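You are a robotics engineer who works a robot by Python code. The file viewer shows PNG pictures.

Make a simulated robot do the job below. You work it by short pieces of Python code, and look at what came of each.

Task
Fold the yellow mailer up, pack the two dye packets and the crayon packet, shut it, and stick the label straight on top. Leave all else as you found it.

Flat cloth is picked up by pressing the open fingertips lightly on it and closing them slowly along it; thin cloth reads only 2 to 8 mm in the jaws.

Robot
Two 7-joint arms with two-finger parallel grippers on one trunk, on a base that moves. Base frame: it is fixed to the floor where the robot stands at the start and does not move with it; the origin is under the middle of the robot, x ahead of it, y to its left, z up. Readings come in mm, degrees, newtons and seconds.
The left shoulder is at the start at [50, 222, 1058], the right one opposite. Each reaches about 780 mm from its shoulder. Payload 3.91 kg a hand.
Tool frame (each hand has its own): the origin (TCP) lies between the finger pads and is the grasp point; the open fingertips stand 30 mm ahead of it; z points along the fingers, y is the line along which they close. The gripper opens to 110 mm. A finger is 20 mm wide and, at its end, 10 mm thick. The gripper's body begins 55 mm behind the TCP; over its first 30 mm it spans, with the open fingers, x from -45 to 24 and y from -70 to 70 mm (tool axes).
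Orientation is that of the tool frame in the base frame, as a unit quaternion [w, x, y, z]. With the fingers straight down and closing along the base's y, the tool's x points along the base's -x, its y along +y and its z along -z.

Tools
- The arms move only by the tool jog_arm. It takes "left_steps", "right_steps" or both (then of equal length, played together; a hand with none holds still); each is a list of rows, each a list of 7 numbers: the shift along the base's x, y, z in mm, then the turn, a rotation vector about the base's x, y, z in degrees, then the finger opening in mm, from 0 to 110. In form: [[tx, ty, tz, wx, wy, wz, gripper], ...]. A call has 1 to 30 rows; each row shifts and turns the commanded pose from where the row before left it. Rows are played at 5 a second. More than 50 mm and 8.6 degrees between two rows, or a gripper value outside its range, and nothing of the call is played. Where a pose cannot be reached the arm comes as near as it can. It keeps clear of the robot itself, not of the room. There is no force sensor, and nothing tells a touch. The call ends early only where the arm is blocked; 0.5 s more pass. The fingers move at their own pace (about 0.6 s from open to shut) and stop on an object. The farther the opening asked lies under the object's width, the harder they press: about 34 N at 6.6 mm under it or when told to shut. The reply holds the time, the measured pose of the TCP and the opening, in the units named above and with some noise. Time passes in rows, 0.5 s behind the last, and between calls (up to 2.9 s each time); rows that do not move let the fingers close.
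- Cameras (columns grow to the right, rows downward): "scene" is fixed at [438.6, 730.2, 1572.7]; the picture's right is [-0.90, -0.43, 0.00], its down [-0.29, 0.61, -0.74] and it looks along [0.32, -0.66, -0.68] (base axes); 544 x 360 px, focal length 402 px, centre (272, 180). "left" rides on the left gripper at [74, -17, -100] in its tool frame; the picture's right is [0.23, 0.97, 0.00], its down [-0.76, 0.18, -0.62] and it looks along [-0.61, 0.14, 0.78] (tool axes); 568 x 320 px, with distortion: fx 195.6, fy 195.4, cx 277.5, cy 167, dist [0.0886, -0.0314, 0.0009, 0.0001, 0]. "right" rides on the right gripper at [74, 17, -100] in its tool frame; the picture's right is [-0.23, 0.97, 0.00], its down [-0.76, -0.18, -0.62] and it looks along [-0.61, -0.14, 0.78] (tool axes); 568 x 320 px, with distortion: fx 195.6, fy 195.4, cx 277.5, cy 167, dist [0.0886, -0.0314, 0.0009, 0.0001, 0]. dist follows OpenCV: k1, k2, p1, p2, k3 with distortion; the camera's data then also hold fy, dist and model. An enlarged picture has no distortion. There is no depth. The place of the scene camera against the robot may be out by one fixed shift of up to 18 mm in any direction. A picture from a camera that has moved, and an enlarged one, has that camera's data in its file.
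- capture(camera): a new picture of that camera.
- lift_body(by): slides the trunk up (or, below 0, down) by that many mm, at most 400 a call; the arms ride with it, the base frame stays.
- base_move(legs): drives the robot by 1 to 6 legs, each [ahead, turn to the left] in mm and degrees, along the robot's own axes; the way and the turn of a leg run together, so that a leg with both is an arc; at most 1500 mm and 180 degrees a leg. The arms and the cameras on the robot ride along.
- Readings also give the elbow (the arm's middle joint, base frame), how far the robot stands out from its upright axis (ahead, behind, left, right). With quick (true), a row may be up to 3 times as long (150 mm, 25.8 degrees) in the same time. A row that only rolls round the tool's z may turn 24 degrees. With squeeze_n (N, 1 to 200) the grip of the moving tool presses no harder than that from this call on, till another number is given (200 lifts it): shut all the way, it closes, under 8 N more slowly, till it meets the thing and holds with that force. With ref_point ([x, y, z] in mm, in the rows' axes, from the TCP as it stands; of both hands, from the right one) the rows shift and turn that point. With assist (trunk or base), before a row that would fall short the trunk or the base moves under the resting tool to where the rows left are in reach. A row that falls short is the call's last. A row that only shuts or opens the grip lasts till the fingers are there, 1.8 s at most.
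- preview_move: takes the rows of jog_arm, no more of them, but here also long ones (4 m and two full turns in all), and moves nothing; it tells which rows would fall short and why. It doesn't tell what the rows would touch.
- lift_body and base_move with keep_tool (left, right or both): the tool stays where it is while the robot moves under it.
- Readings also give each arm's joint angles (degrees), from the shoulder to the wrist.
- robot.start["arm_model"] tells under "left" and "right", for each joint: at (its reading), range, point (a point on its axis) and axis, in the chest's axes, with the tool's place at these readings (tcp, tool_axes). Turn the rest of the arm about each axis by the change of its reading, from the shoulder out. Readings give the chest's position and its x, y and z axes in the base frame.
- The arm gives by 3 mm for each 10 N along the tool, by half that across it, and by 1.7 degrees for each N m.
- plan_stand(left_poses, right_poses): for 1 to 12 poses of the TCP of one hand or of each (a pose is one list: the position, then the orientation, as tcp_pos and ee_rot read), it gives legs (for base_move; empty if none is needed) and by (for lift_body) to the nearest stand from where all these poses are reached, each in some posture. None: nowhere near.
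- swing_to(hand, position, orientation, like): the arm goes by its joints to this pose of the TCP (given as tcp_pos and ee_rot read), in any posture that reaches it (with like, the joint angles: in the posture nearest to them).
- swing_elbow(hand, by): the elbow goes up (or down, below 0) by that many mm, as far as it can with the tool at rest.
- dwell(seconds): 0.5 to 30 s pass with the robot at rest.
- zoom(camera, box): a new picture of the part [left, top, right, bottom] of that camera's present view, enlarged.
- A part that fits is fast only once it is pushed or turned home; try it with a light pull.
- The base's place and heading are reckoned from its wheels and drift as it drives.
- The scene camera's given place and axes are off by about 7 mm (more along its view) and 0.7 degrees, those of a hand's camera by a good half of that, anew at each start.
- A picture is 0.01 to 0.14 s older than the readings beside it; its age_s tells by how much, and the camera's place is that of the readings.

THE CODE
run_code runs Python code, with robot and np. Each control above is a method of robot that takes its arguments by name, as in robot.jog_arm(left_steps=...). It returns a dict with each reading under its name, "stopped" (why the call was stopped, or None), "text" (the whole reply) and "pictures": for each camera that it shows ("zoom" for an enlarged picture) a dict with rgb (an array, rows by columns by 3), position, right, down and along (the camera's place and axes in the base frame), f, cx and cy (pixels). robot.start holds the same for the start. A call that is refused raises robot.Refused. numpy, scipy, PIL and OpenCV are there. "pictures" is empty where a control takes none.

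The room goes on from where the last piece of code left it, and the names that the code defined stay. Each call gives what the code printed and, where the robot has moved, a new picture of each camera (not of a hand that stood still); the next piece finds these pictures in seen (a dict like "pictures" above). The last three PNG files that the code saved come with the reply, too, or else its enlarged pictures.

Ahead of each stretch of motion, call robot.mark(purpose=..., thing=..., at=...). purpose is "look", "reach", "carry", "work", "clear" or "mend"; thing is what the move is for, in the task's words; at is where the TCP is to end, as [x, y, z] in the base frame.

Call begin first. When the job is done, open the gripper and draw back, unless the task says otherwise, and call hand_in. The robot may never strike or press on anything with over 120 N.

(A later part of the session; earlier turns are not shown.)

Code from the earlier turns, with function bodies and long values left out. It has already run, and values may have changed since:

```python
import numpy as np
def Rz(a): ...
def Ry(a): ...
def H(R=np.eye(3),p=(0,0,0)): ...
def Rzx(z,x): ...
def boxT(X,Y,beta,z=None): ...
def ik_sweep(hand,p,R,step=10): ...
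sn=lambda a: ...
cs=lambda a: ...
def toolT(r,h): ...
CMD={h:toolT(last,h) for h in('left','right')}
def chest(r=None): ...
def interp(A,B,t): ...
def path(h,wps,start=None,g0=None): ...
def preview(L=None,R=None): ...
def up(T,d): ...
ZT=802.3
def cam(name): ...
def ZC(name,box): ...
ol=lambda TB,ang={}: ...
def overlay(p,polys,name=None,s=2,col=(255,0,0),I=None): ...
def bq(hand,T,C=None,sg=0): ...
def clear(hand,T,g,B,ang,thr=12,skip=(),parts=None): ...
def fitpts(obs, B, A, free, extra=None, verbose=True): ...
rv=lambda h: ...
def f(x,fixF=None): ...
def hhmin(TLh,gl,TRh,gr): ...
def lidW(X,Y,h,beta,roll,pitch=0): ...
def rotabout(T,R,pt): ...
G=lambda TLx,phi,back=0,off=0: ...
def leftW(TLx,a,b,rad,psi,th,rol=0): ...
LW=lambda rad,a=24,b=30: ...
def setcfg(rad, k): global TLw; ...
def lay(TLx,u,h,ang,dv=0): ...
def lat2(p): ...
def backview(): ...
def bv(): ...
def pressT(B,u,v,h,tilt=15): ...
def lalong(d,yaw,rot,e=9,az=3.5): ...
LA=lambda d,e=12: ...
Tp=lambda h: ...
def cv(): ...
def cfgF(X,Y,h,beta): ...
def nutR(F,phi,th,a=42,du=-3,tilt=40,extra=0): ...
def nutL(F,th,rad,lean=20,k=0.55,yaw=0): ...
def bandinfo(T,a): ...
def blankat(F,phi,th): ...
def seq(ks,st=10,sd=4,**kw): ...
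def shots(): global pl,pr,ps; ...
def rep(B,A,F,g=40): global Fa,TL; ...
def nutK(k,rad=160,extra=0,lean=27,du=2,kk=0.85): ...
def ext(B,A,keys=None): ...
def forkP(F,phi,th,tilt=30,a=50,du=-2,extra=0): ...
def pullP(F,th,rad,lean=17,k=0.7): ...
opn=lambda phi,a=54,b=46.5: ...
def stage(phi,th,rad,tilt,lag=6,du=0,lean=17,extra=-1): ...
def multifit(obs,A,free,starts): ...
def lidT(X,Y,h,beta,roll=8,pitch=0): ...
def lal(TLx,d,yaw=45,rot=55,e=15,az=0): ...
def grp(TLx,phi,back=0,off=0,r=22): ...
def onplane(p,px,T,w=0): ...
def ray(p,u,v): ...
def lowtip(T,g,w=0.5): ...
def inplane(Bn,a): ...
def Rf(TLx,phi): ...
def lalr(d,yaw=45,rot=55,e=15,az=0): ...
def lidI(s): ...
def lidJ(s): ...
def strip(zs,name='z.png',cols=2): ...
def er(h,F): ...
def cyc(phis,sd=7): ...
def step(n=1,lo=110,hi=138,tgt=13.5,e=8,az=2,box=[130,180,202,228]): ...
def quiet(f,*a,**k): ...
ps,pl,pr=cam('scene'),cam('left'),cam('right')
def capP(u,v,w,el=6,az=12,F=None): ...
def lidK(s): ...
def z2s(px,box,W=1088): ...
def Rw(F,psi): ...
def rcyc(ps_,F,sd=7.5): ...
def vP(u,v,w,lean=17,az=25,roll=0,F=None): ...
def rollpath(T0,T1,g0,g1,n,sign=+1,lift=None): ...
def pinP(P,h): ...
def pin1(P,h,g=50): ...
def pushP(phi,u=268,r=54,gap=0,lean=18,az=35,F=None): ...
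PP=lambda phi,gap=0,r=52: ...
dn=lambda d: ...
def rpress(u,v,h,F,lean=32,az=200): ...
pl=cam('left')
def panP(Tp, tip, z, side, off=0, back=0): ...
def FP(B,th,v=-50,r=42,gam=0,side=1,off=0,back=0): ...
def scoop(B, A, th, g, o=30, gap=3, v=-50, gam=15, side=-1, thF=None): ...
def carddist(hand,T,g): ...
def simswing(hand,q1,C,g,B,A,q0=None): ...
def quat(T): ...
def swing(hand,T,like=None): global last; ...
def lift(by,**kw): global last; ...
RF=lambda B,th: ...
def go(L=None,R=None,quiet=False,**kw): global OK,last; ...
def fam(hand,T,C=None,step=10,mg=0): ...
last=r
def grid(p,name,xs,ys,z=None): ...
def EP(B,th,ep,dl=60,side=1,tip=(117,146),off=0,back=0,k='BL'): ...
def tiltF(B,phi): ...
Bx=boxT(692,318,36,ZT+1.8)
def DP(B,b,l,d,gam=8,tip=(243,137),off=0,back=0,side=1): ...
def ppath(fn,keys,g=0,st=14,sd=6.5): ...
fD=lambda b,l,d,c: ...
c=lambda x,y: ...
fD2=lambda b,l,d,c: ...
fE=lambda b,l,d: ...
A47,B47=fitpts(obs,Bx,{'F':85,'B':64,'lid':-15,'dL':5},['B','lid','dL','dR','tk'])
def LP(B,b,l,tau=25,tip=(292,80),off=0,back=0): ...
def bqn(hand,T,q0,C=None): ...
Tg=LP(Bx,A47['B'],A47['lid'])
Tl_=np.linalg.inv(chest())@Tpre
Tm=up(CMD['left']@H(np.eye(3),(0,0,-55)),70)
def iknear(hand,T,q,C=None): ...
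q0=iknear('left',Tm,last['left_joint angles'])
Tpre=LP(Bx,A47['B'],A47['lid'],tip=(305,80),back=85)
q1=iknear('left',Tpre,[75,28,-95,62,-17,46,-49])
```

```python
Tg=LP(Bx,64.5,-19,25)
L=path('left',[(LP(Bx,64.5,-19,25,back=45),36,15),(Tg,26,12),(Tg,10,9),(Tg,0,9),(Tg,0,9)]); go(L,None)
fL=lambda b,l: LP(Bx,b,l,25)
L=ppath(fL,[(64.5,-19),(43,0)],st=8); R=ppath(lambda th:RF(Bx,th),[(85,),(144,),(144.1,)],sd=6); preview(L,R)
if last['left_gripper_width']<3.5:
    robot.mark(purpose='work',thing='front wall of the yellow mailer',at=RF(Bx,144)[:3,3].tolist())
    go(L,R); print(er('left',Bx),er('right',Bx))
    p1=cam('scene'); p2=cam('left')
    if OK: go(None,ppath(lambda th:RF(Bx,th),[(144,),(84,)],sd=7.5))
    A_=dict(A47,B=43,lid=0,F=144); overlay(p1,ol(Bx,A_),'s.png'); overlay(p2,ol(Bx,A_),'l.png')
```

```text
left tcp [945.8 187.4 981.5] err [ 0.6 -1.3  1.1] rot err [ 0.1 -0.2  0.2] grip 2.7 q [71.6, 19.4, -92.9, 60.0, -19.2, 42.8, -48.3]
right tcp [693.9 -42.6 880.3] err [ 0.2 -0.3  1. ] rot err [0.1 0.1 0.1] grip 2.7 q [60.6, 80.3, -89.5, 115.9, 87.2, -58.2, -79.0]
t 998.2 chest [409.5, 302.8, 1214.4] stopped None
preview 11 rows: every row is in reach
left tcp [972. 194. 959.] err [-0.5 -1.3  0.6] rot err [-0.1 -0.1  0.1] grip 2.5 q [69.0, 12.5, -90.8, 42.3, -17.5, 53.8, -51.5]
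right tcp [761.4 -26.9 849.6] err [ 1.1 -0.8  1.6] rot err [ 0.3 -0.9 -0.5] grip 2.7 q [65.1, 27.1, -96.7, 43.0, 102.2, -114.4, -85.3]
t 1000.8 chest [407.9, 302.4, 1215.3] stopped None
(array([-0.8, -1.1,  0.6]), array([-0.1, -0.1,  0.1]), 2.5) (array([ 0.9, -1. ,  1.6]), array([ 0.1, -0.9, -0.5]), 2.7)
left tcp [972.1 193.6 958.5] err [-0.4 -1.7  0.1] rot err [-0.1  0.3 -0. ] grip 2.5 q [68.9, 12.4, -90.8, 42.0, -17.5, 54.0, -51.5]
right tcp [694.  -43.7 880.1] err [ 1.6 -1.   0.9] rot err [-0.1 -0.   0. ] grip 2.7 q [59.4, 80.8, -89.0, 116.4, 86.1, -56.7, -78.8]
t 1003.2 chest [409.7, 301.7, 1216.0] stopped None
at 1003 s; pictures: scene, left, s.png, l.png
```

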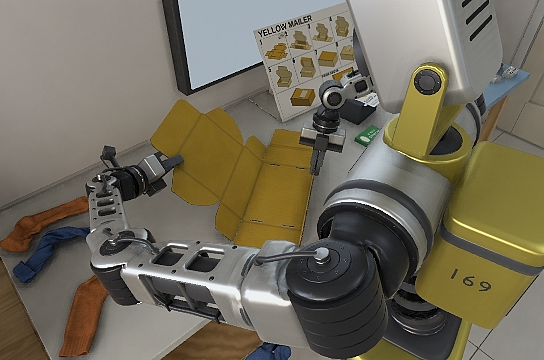

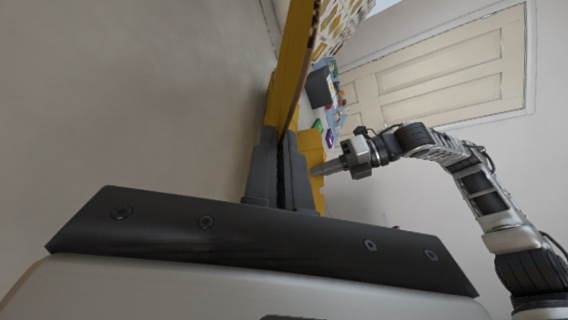

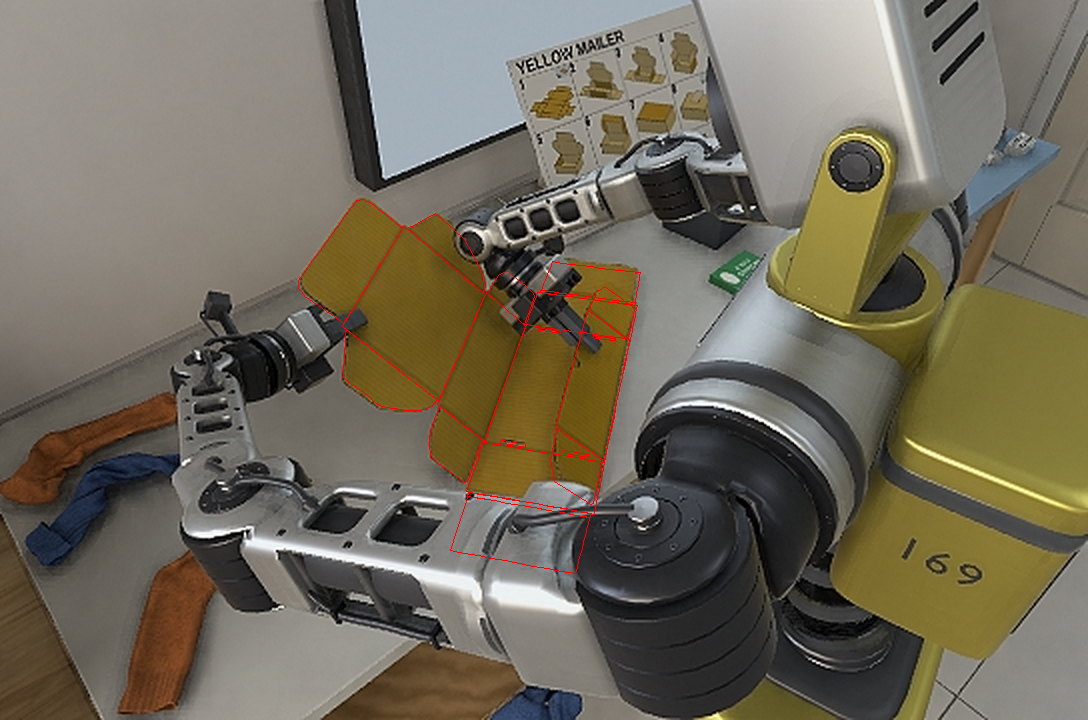

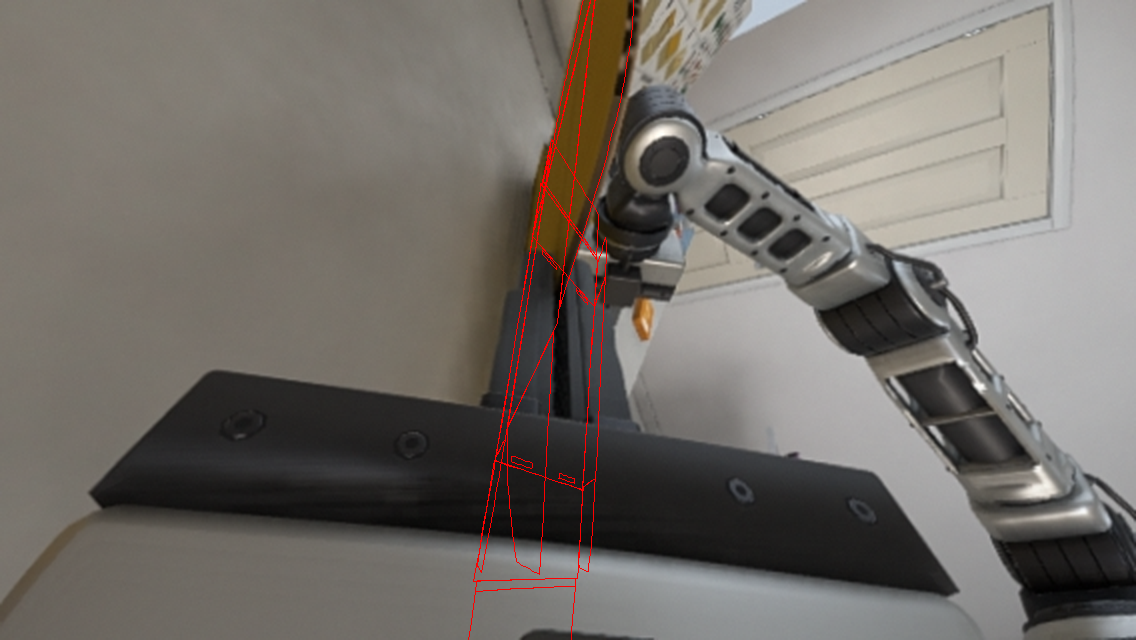

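```python
Bw=boxT(665,368,15,ZT+1.8)
n=16;L=[];R=[]
for k in range(1,n+1):
    s=k/n; sb=min(1,s*1.6); B_=interp(Bx,Bw,s)
    L.append((LP(B_,43+(87-43)*sb,-17*sb,25),0)); R.append((RF(B_,84),0))
preview(L,R)
robot.mark(purpose='carry',thing='yellow mailer, to the folding place',at=L[-1][0][:3,3].tolist())
go(L,R); print(er('left',Bw),er('right',Bw))
A48=dict(A47,B=87,lid=-17,F=84,tk=0)
shots(); zs=ZC('scene',[180,70,360,290])
overlay(zs,ol(Bw,A48),'s.png'); overlay(pl,ol(Bw,A48),'l.png'); overlay(pr,ol(Bw,A48),'r.png')
```

```text
preview 16 rows: every row is in reach
left tcp [ 899.   179.9 1021.8] err [-1.   0.3  0.1] rot err [-0.1 -0.   0.2] grip 2.5 q [78.9, 20.4, -94.8, 68.2, -27.3, 49.3, -63.8]
right tcp [664.   43.3 877.9] err [ 0.4 -0.3 -1.3] rot err [-0.1  0.1  0.1] grip 2.7 q [57.4, 76.2, -93.1, 133.2, 61.2, -55.0, -28.7]
t 1006.7 chest [408.9, 302.5, 1214.8] stopped None
(array([-1. ,  0.2,  0.1]), array([-0.1, -0.1,  0.2]), 2.5) (array([ 0.4, -0.3, -1.3]), array([-0.1,  0.1,  0.1]), 2.7)
at 1007 s; pictures: scene, right, left, s.png, l.png, r.png
```

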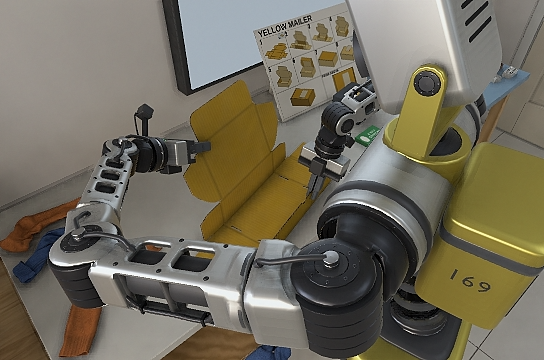

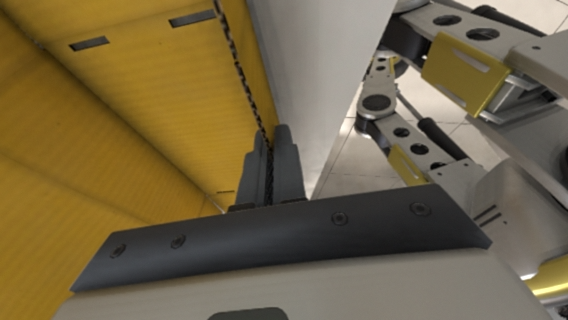

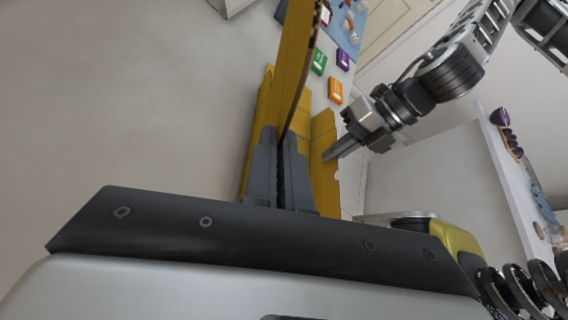

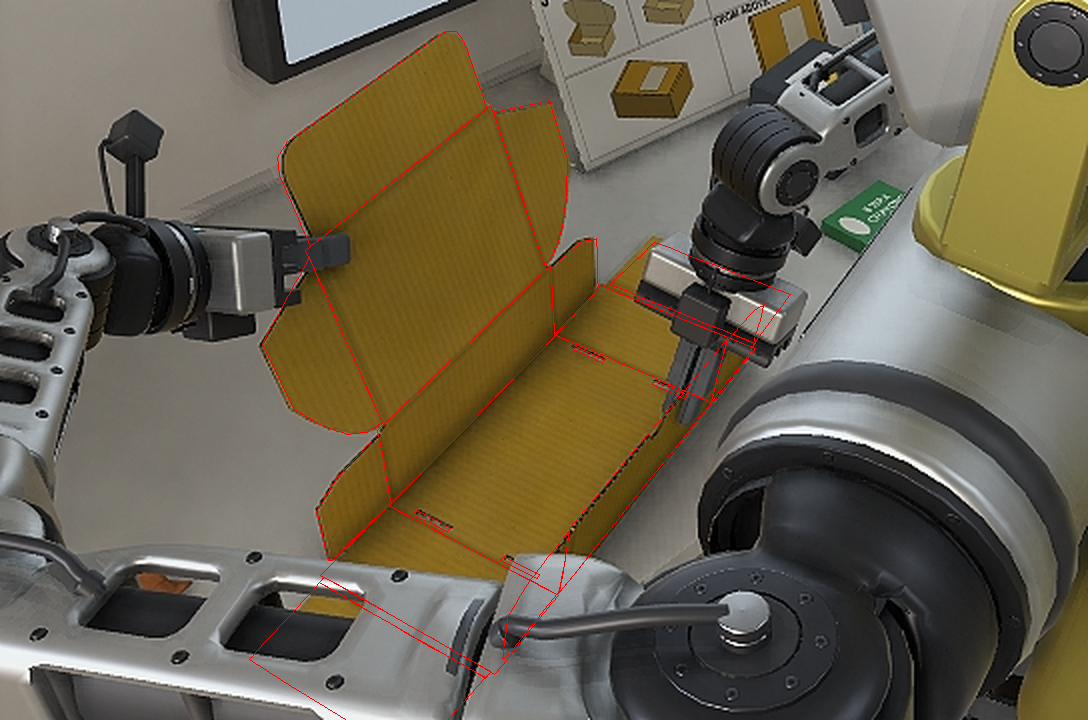

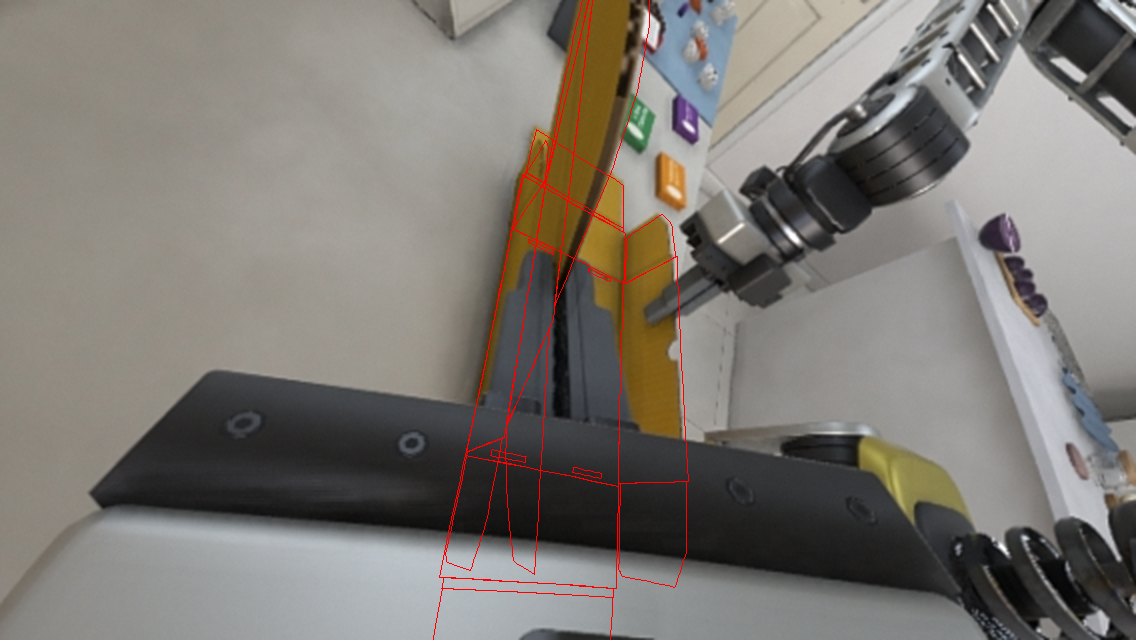

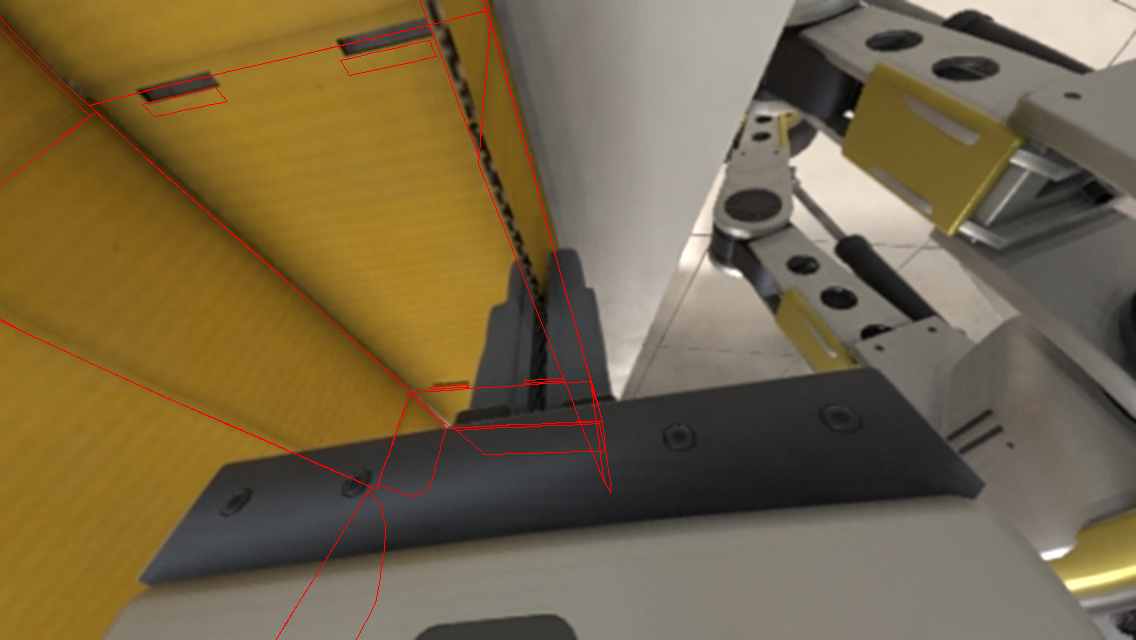

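```python
z1=ZC('scene',[270,125,340,195]); z2=ZC('left',[290,80,360,150]); z3=ZC('right',[0,0,130,80])
A_=dict(A48,oR=0,iR=0)
overlay(z1,ol(Bw,A_),'s.png'); overlay(z2,ol(Bw,A_),'l.png'); overlay(z3,ol(Bw,A_),'r.png')
```

```text
at 1007 s; pictures: s.png, l.png, r.png
```

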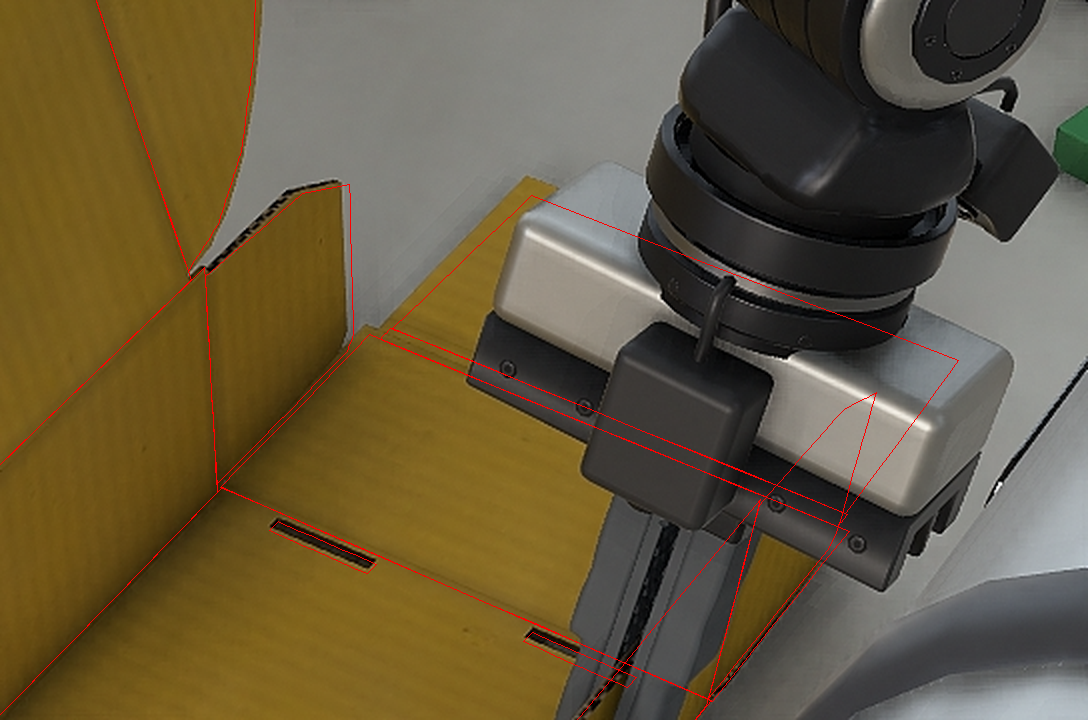

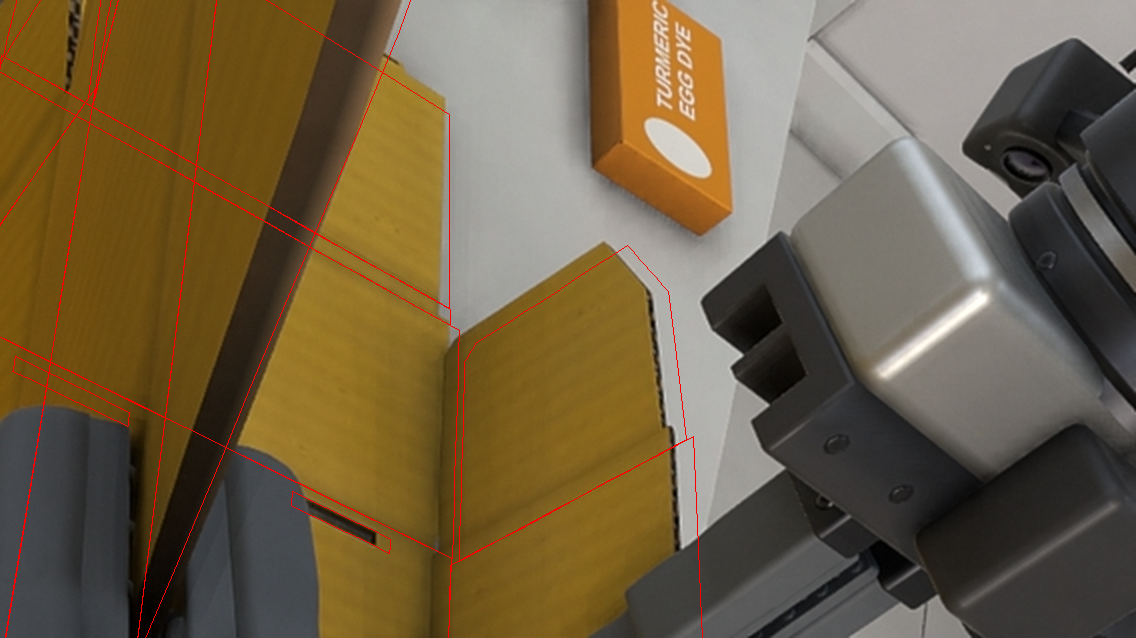

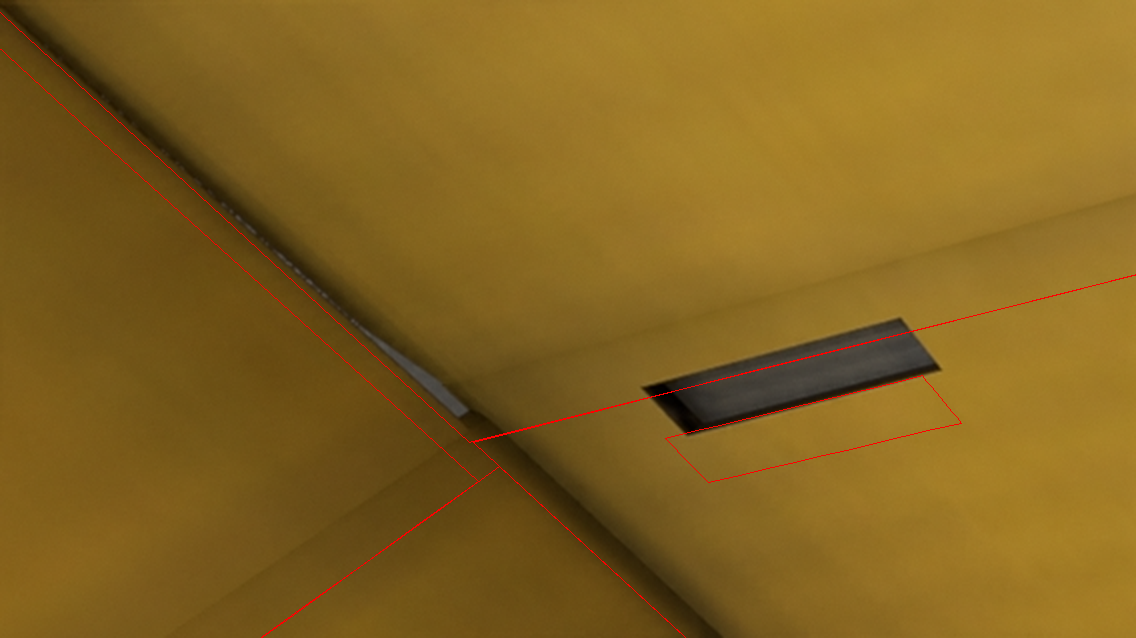

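```python
Bq=Bw@H(np.eye(3),(0,-2.5,0))
def EPu(B,s,u,v,w,g,which,tau=45):
    # ear pusher on side s (+1 left,-1 right): the inner upper tip corner of the front (which=-1) or rear (+1) finger, or the middle (0), at (u,v,w)
    z=np.array([0,-s*sn(tau),-cs(tau)]); x=np.array([0,s*cs(tau),-sn(tau)]); R=Rzx(z,x)
    yu=np.sign(R[0,1]); tp=np.array([-10,yu*which*(g/2+5),30.])
    return B@H(R,np.array([u,v,w],float)-R@tp)
def earF(B,s,phi,r=52,g=45,hu=None,w=45):
    hu=-84-4*min(1,max(0,(phi-90)/50)) if hu is None else hu
    return EPu(B,s,hu+r*sn(phi),s*(115+r*cs(phi)),w,g,-1)
def earB(B,s,phi,r=52,hu=79.5,w=45): return EPu(B,s,hu-r*sn(phi),s*(115+r*cs(phi)),w,0,0)
TLh=LP(Bw,87,-17,25)
for phi in(-25,0,45,90,120,140):
    T=earF(Bq,-1,phi); A=dict(A48,F=81,eFR=max(0,phi+7)); print('F',phi,bqn('right',T,[50,70,-90,110,70,-30,-30]),clear('right',T,45,Bq,A,12),round(hhmin(TLh,3,T,45)))
for phi in(-30,0,45,90,120,136):
    T=earB(Bq,-1,phi); A=dict(A48,F=81,eFR=80,eBR=max(0,phi+11)); print('B',phi,bqn('right',T,[50,50,-90,80,70,-40,-30]),clear('right',T,0,Bq,A,12),round(hhmin(TLh,3,T,0)),round(carddist('right',T,0)))
```

```text
F -25 None [] 317
F 0 None [('f+', 'eFR', 1)] 313
F 45 (44, [8, 71, -30, 87, 119, -69, -101]) [('f+', 'eFR', 3)] 289
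F 90 (48, [14, 68, -36, 90, 116, -67, -95]) [('f+', 'eFR', 6)] 251
F 120 (48, [10, 67, -33, 95, 112, -64, -90]) [('f+', 'eFR', 2)] 230
F 140 (44, [23, 74, -53, 100, 119, -54, -92]) [('f+', 'eFR', 0)] 222
B -30 (27, [41, 48, -38, 50, 104, -88, -105]) [('f+', 'eBR', 10)] 286 101
B 0 (33, [39, 56, -48, 58, 115, -82, -105]) [('f+', 'eBR', 0), ('f-', 'eBR', 10)] 292 117
B 45 (42, [35, 65, -54, 72, 122, -73, -103]) [('f+', 'eBR', 4), ('f-', 'eBR', 10)] 279 149
B 90 (46, [27, 65, -47, 82, 117, -68, -96]) [('f+', 'eBR', 10), ('f-', 'eBR', 8), ('body', 'dR', 0)] 246 179
B 120 (48, [28, 63, -48, 85, 114, -67, -91]) [('f+', 'eBR', 10), ('f-', 'eBR', 3), ('body', 'dR', 0), ('hous', 'dR', 10)] 221 186
B 136 (48, [31, 61, -50, 84, 114, -66, -90]) [('f+', 'eBR', 10), ('f-', 'eBR', 1), ('body', 'lid', 5), ('body', 'dR', 0), ('hous', 'dR', 1)] 210 184
at 1007 s; pictures: none, as the robot has not moved
```

```python
def SW(B,s,v,w,tau,g=0,u=0,pt='in',pitch=0):
    # side-wall hand: closing line in the v-w plane, camera to the front; (s*v,w) is the point pt of the fingertips:
    # 'in' outer corner of the inner/upper finger, 'inpad' its pad edge, 'outpad' pad edge of the outer/lower finger, 'mid'
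    z=np.array([0,-s*sn(tau),-cs(tau)]); R=Rzx(z,np.array([-1.,0,0])); yin=np.array([0,-s*cs(tau),sn(tau)]); k=np.sign(R[:,1]@yin)
    yy={'in':g/2+10,'inpad':g/2,'outpad':-g/2,'mid':0}[pt]
    if pitch: R=R@Ry(pitch)
    return B@H(R,np.array([u,s*v,w],float)-R@np.array([0,k*yy,30.]))
def earB(B,s,phi,r=54,hu=79.5,w=45,tau=52): return SW(B,s,115+r*cs(phi),w,tau,0,hu-r*sn(phi))
for phi in(-30,0,45,90,120,136):
    T=earB(Bq,-1,phi); A=dict(A48,F=81,eFR=80,eBR=max(0,phi+11)); print('B',phi,bq('right',T,None,-1),clear('right',T,0,Bq,A,14),round(hhmin(TLh,3,T,0)),round(carddist('right',T,0)))
for phi in(-25,0): print(bq('right',earF(Bq,-1,phi),None,-1))
for v,w,tau in((275,40,45),(230,95,55),(150,103,60),(90,103,60),(80,80,40),(85,50,15),(100,25,0)): print(v,w,tau,bq('right',SW(Bq,-1,v,w,tau,45 if v<200 else 0),None,-1))
print(last['right_joint angles'])
```

```text
B -30 (29, [52, 49, -67, 38, 130, -86, -26]) [] 278 73
B 0 (25, [52, 56, -76, 48, 139, -80, -27]) [('f+', 'eBR', 1), ('f-', 'eBR', 2)] 286 89
B 45 (29, [41, 64, -65, 65, 135, -74, -22]) [('f+', 'eBR', 5), ('f-', 'eBR', 10)] 274 125
B 90 (33, [32, 65, -57, 77, 130, -68, -16]) [('f+', 'eBR', 8)] 241 156
B 120 (26, [46, 66, -77, 79, 137, -61, -16]) [('f+', 'eBR', 4), ('f-', 'eBR', 8), ('body', 'dR', 13)] 214 167
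B 136 (27, [48, 64, -78, 79, 137, -60, -15]) [('f+', 'eBR', 2), ('f-', 'eBR', 5), ('body', 'dR', 2), ('hous', 'dR', 10)] 202 168
(33, [-18, 82, -18, 96, 131, -60, -110])
(31, [7, 82, -42, 91, 132, -61, -111])
275 40 45 (26, [46, 69, -75, 50, 138, -83, -36])
230 95 55 (26, [27, 71, -45, 62, 135, -89, -26])
150 103 60 (30, [17, 67, -35, 73, 134, -82, -21])
90 103 60 (26, [22, 70, -47, 84, 137, -69, -17])
80 80 40 (36, [69, 76, -101, 98, 128, -51, -3])
85 50 15 (35, [68, 72, -96, 108, 88, -58, 34])
100 25 0 (31, [84, 65, -116, 110, 75, -62, 50])
[57.4, 76.2, -93.1, 133.2, 61.2, -55.0, -28.7]
at 1007 s; pictures: none, as the robot has not moved
```

```python
def yawabout(T,B,p,a):
    return B@H(np.eye(3),p)@H(Rz(a),(0,0,0))@H(np.eye(3),-np.array(p,float))@np.linalg.inv(B)@T
def earB(B,s,phi,r=54,hu=79.5,w=45,tau=52):
    p=(hu-r*sn(phi),s*(115+r*cs(phi)),w); return yawabout(SW(B,s,115+r*cs(phi),w,tau,0,p[0]),B,p,s*13*min(1,max(0,(phi-60)/70)))
bk=lambda T,d: T@H(np.eye(3),(0,0,-d))
R=path('right',[(None,20,9),(None,45,9),(earF(Bq,-1,-25),45,16,5)])
R+=ppath(lambda p:earF(Bq,-1,p),[(-25,),(141,),(141.1,)],g=45,st=11)
L=path('left',[(up(CMD['left'],-3.5),0,4)])
for T,g in R[2:12:2]: print(clear('right',T,g,Bq,dict(A48,F=81),8))
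print(len(R)); preview(L,R)
robot.mark(purpose='work',thing='right front ear of the yellow mailer',at=R[-1][0][:3,3].tolist())
go(L,R); print(er('left',Bw))
p1=ZC('scene',[240,110,360,230]); p2=cam('right'); p3=ZC('left',[260,60,400,200])
if OK: go(None,path('right',[(bk(CMD['right'],30),45,8),(bk(CMD['right'],75),45,15)]))
shots(); A_=dict(A48,F=78,eFR=143); overlay(p3,ol(Bq,A_),'s.png')
A49=dict(A48,F=81,eFR=80); overlay(ZC('left',[260,60,400,200]),ol(Bq,A49),'l.png'); overlay(pr,ol(Bq,A49),'r.png')
```

```text
[]
[]
[]
[]
[]
26
preview 26 rows: every row is in reach
left tcp [ 899.7  179.7 1021.2] err [-0.3  0.1  3. ] rot err [-0.1  0.1 -0.1] grip 2.5 q [78.9, 20.1, -94.7, 67.6, -27.2, 50.0, -63.9]
right tcp [715.1 -11.7 862.1] err [ 0.8 -0.9 -0.2] rot err [ 0.3  0.1 -0. ] grip 44.4 q [56.9, 76.0, -94.7, 99.5, 132.2, -46.7, -99.2]
t 1012.3 chest [408.6, 301.7, 1213.5] stopped None
(array([-0.3,  0.1,  3. ]), array([-0.1,  0.1, -0.1]), 2.5)
left tcp [ 899.7  179.6 1021.2] err [-0.3  0.   3. ] rot err [-0.   0.   0.1] grip 2.5 q [78.9, 20.2, -94.7, 67.8, -27.2, 49.7, -63.8]
right tcp [707.  -62.9 913.4] err [-0.5  0.5 -1.9] rot err [ 0.2 -0.  -0.1] grip 44.4 q [60.0, 84.4, -90.1, 99.1, 134.6, -58.2, -100.8]
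t 1014.1 chest [408.5, 301.8, 1213.5] stopped None
at 1014 s; pictures: scene, right, s.png, l.png, r.png
```

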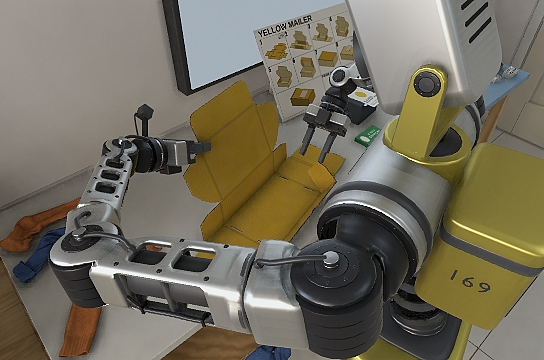

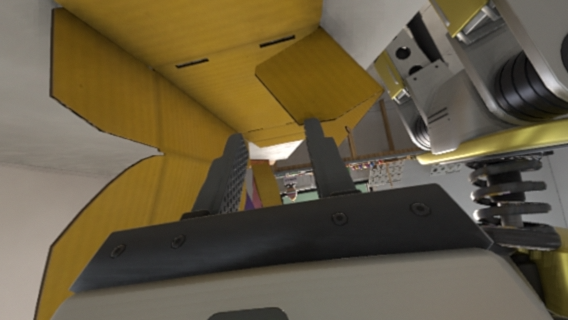

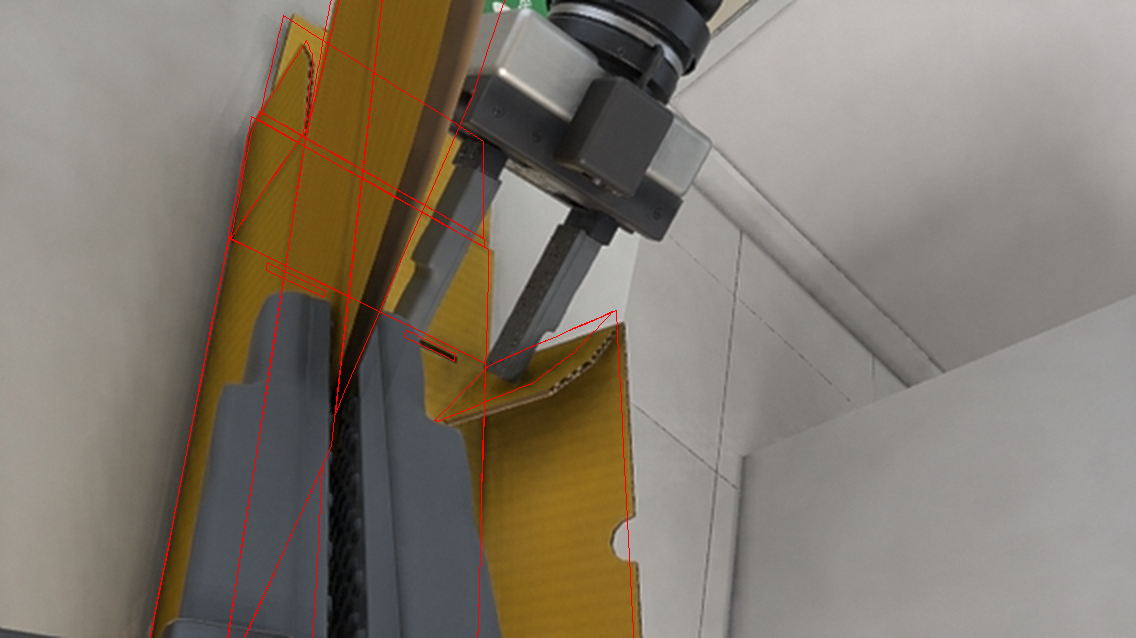

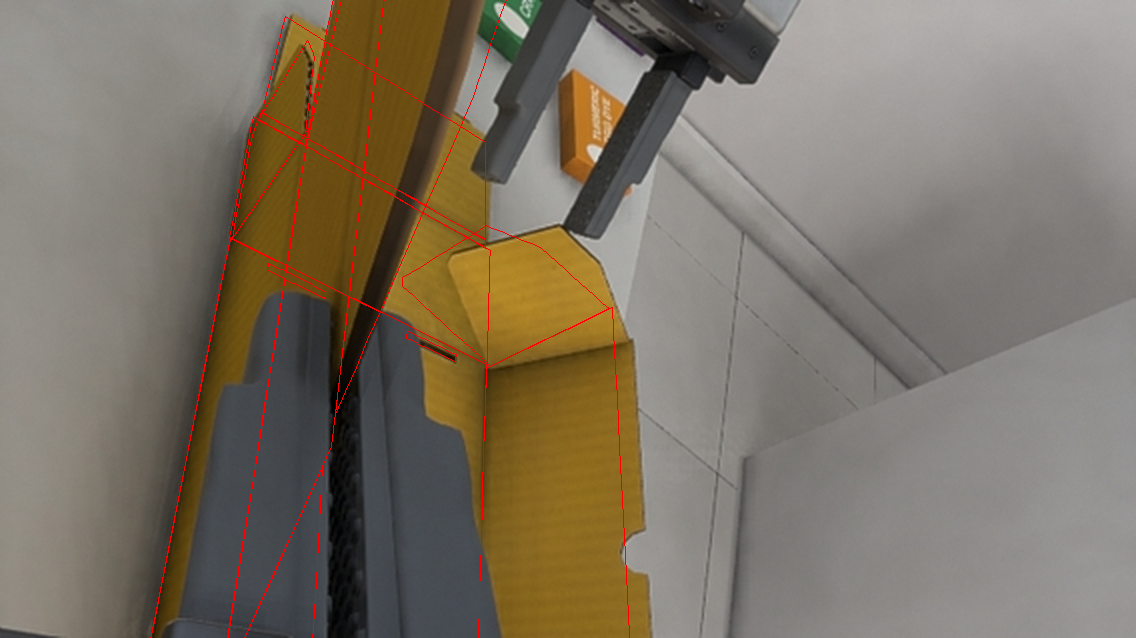

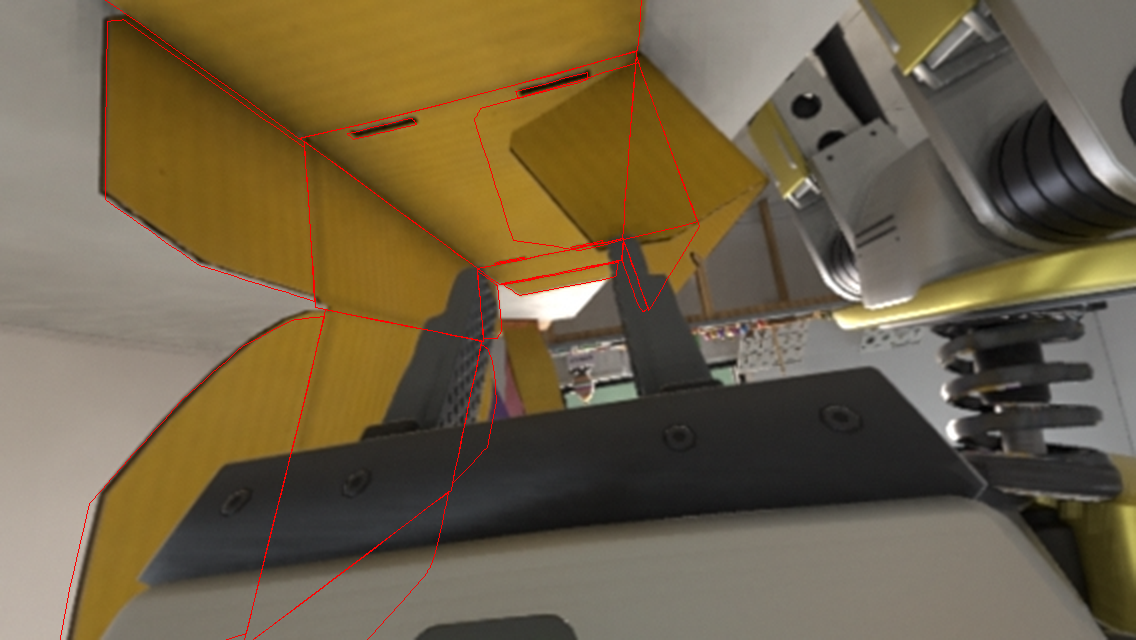

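```python
zl=ZC('left',[260,60,400,200])
obs=[(pr,(767,182),'F',(-154.5,-115)),(pr,(512,148),'eFR',(-84,-187.5)),(pr,(597,247),'eFR',(-137,-187.5)),(zl,(633,340),'F',(-154.5,-115)),(zl,(560,226),'eFR',(-137,-187.5)),(zl,(449,257),'eFR',(-82,-186))]
A49,_=fitpts(obs,Bq,dict(A48,F=60,eFR=85),['F','eFR'])
print(clear('right',toolT(last,'right'),45,Bq,A49,15))
obs=[(p3,(625,323),'F',(-154.5,-115)),(p3,(440,425),'eFR',(-82,-186)),(p3,(552,393),'eFR',(-137,-187.5))]
fitpts(obs,Bq,dict(A48,F=70,eFR=140),['F','eFR'])
overlay(zl,ol(Bq,A49),'l.png'); overlay(pr,ol(Bq,A49),'r.png')
```

```text
{'F': 59.7, 'eFR': 70.9} res [-2.  4. -5.  2.  1.  6.  1. -2.  2. -4.  1. -3.]
[('f+', 'eFR', 1)]
{'F': 71.0, 'eFR': 144.0} res [-2. -3.  6. -1.  0. -0.]
at 1014 s; pictures: l.png, r.png
```

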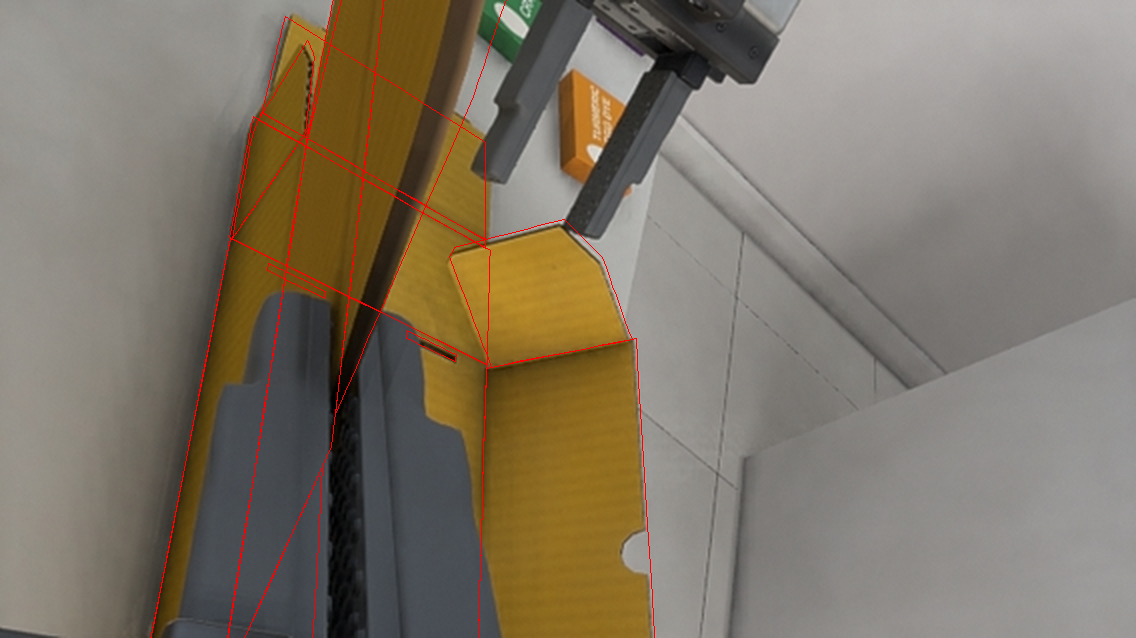

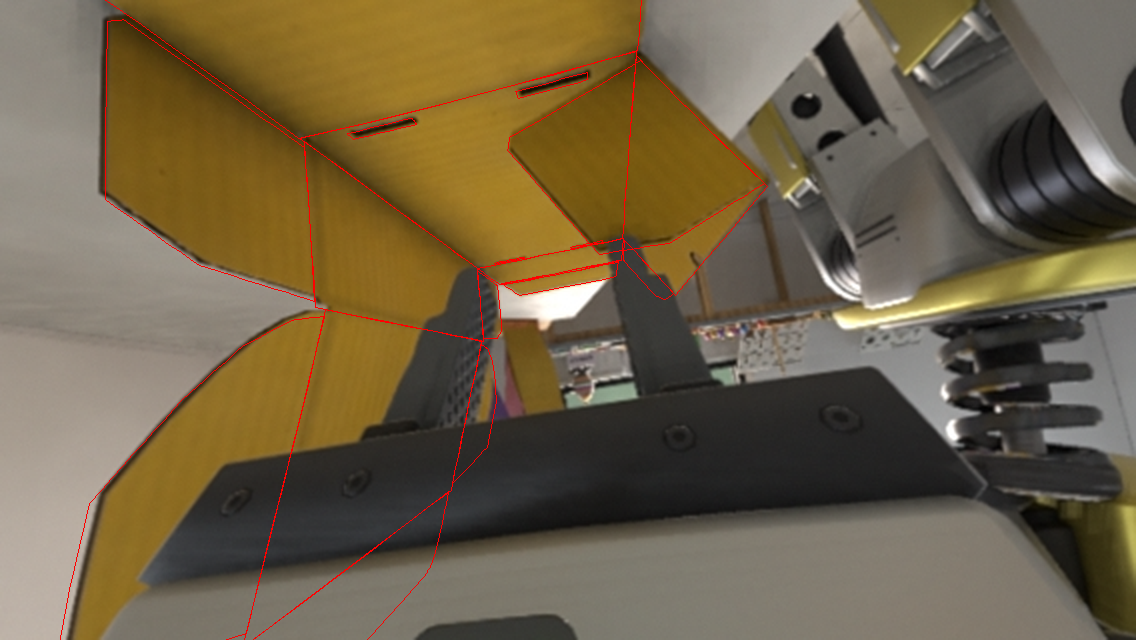

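```python
sh=lambda T,B,d: H(np.eye(3),B[:3,:3]@np.array(d,float))@T
T1=sh(CMD['right'],Bq,(8,-30,0)); T2=SW(Bq,-1,212,62,52,0,75); T3=SW(Bq,-1,205,48,52,0,106)
rp,ro,an=rollpath(T1,T2,45,0,6,sign=0); print(ro,an)
R=path('right',[(T1,45,16)])+rp+path('right',[(T3,0,18),(earB(Bq,-1,-30),0,15)],start=T2,g0=0)
for T,g in R: print(clear('right',T,g,Bq,dict(A49,F=75),14),end='')
preview(None,R)
robot.mark(purpose='reach',thing='right back ear of the yellow mailer',at=R[-1][0][:3,3].tolist())
go(None,R)
shots(); zl=ZC('left',[260,60,400,200]); A_=dict(A49,F=78,eFR=72)
overlay(ps,ol(Bq,A_),'s.png'); overlay(zl,ol(Bq,A_),'l.png'); overlay(pr,ol(Bq,A_),'r.png')
```

```text
90.0 7.000000000000004
[][][][][][][][][][][][][]preview 13 rows: every row is in reach
Traceback (most recent call last):
  File "code373", line 8, in <module>
    go(None,R)
    ~~^^^^^^^^
  File "code331", line 8, in go
    r=robot.jog_arm(**a,**kw); last=r; LOG.append(r)
Refused: row 3 steps farther than a row can; nothing moved
at 1014 s; pictures: scene
```

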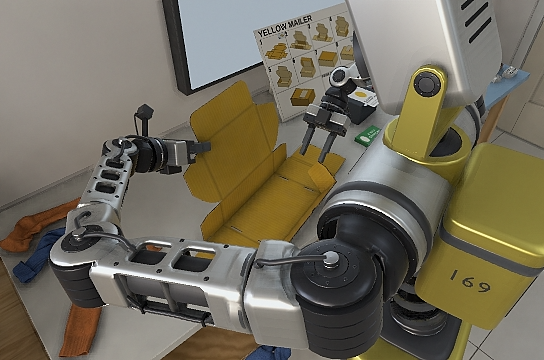

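```python
rp,ro,an=rollpath(T1,T2,45,0,11,sign=0)
R=path('right',[(T1,45,16)])+rp+path('right',[(T3,0,18),(earB(Bq,-1,-30),0,15)],start=T2,g0=0)
go(None,R)
shots(); zl=ZC('left',[260,60,400,200]); A_=dict(A49,F=78,eFR=72)
overlay(ps,ol(Bq,A_),'s.png'); overlay(zl,ol(Bq,A_),'l.png'); overlay(pr,ol(Bq,A_),'r.png')
```

```text
left tcp [ 899.8  179.8 1021.1] err [-0.2  0.2  2.9] rot err [-0.   0.2  0. ] grip 2.5 q [78.7, 20.2, -94.7, 67.7, -27.2, 49.7, -63.9]
right tcp [ 836.  -115.5  859.4] err [-0.2  0.5  0.7] rot err [ 0.  -0.2 -0.2] grip 0.0 q [55.2, 49.7, -76.5, 38.7, 137.7, -83.3, -27.6]
t 1018.8 chest [407.7, 301.7, 1215.2] stopped None
at 1019 s; pictures: scene, right, s.png, l.png, r.png
```

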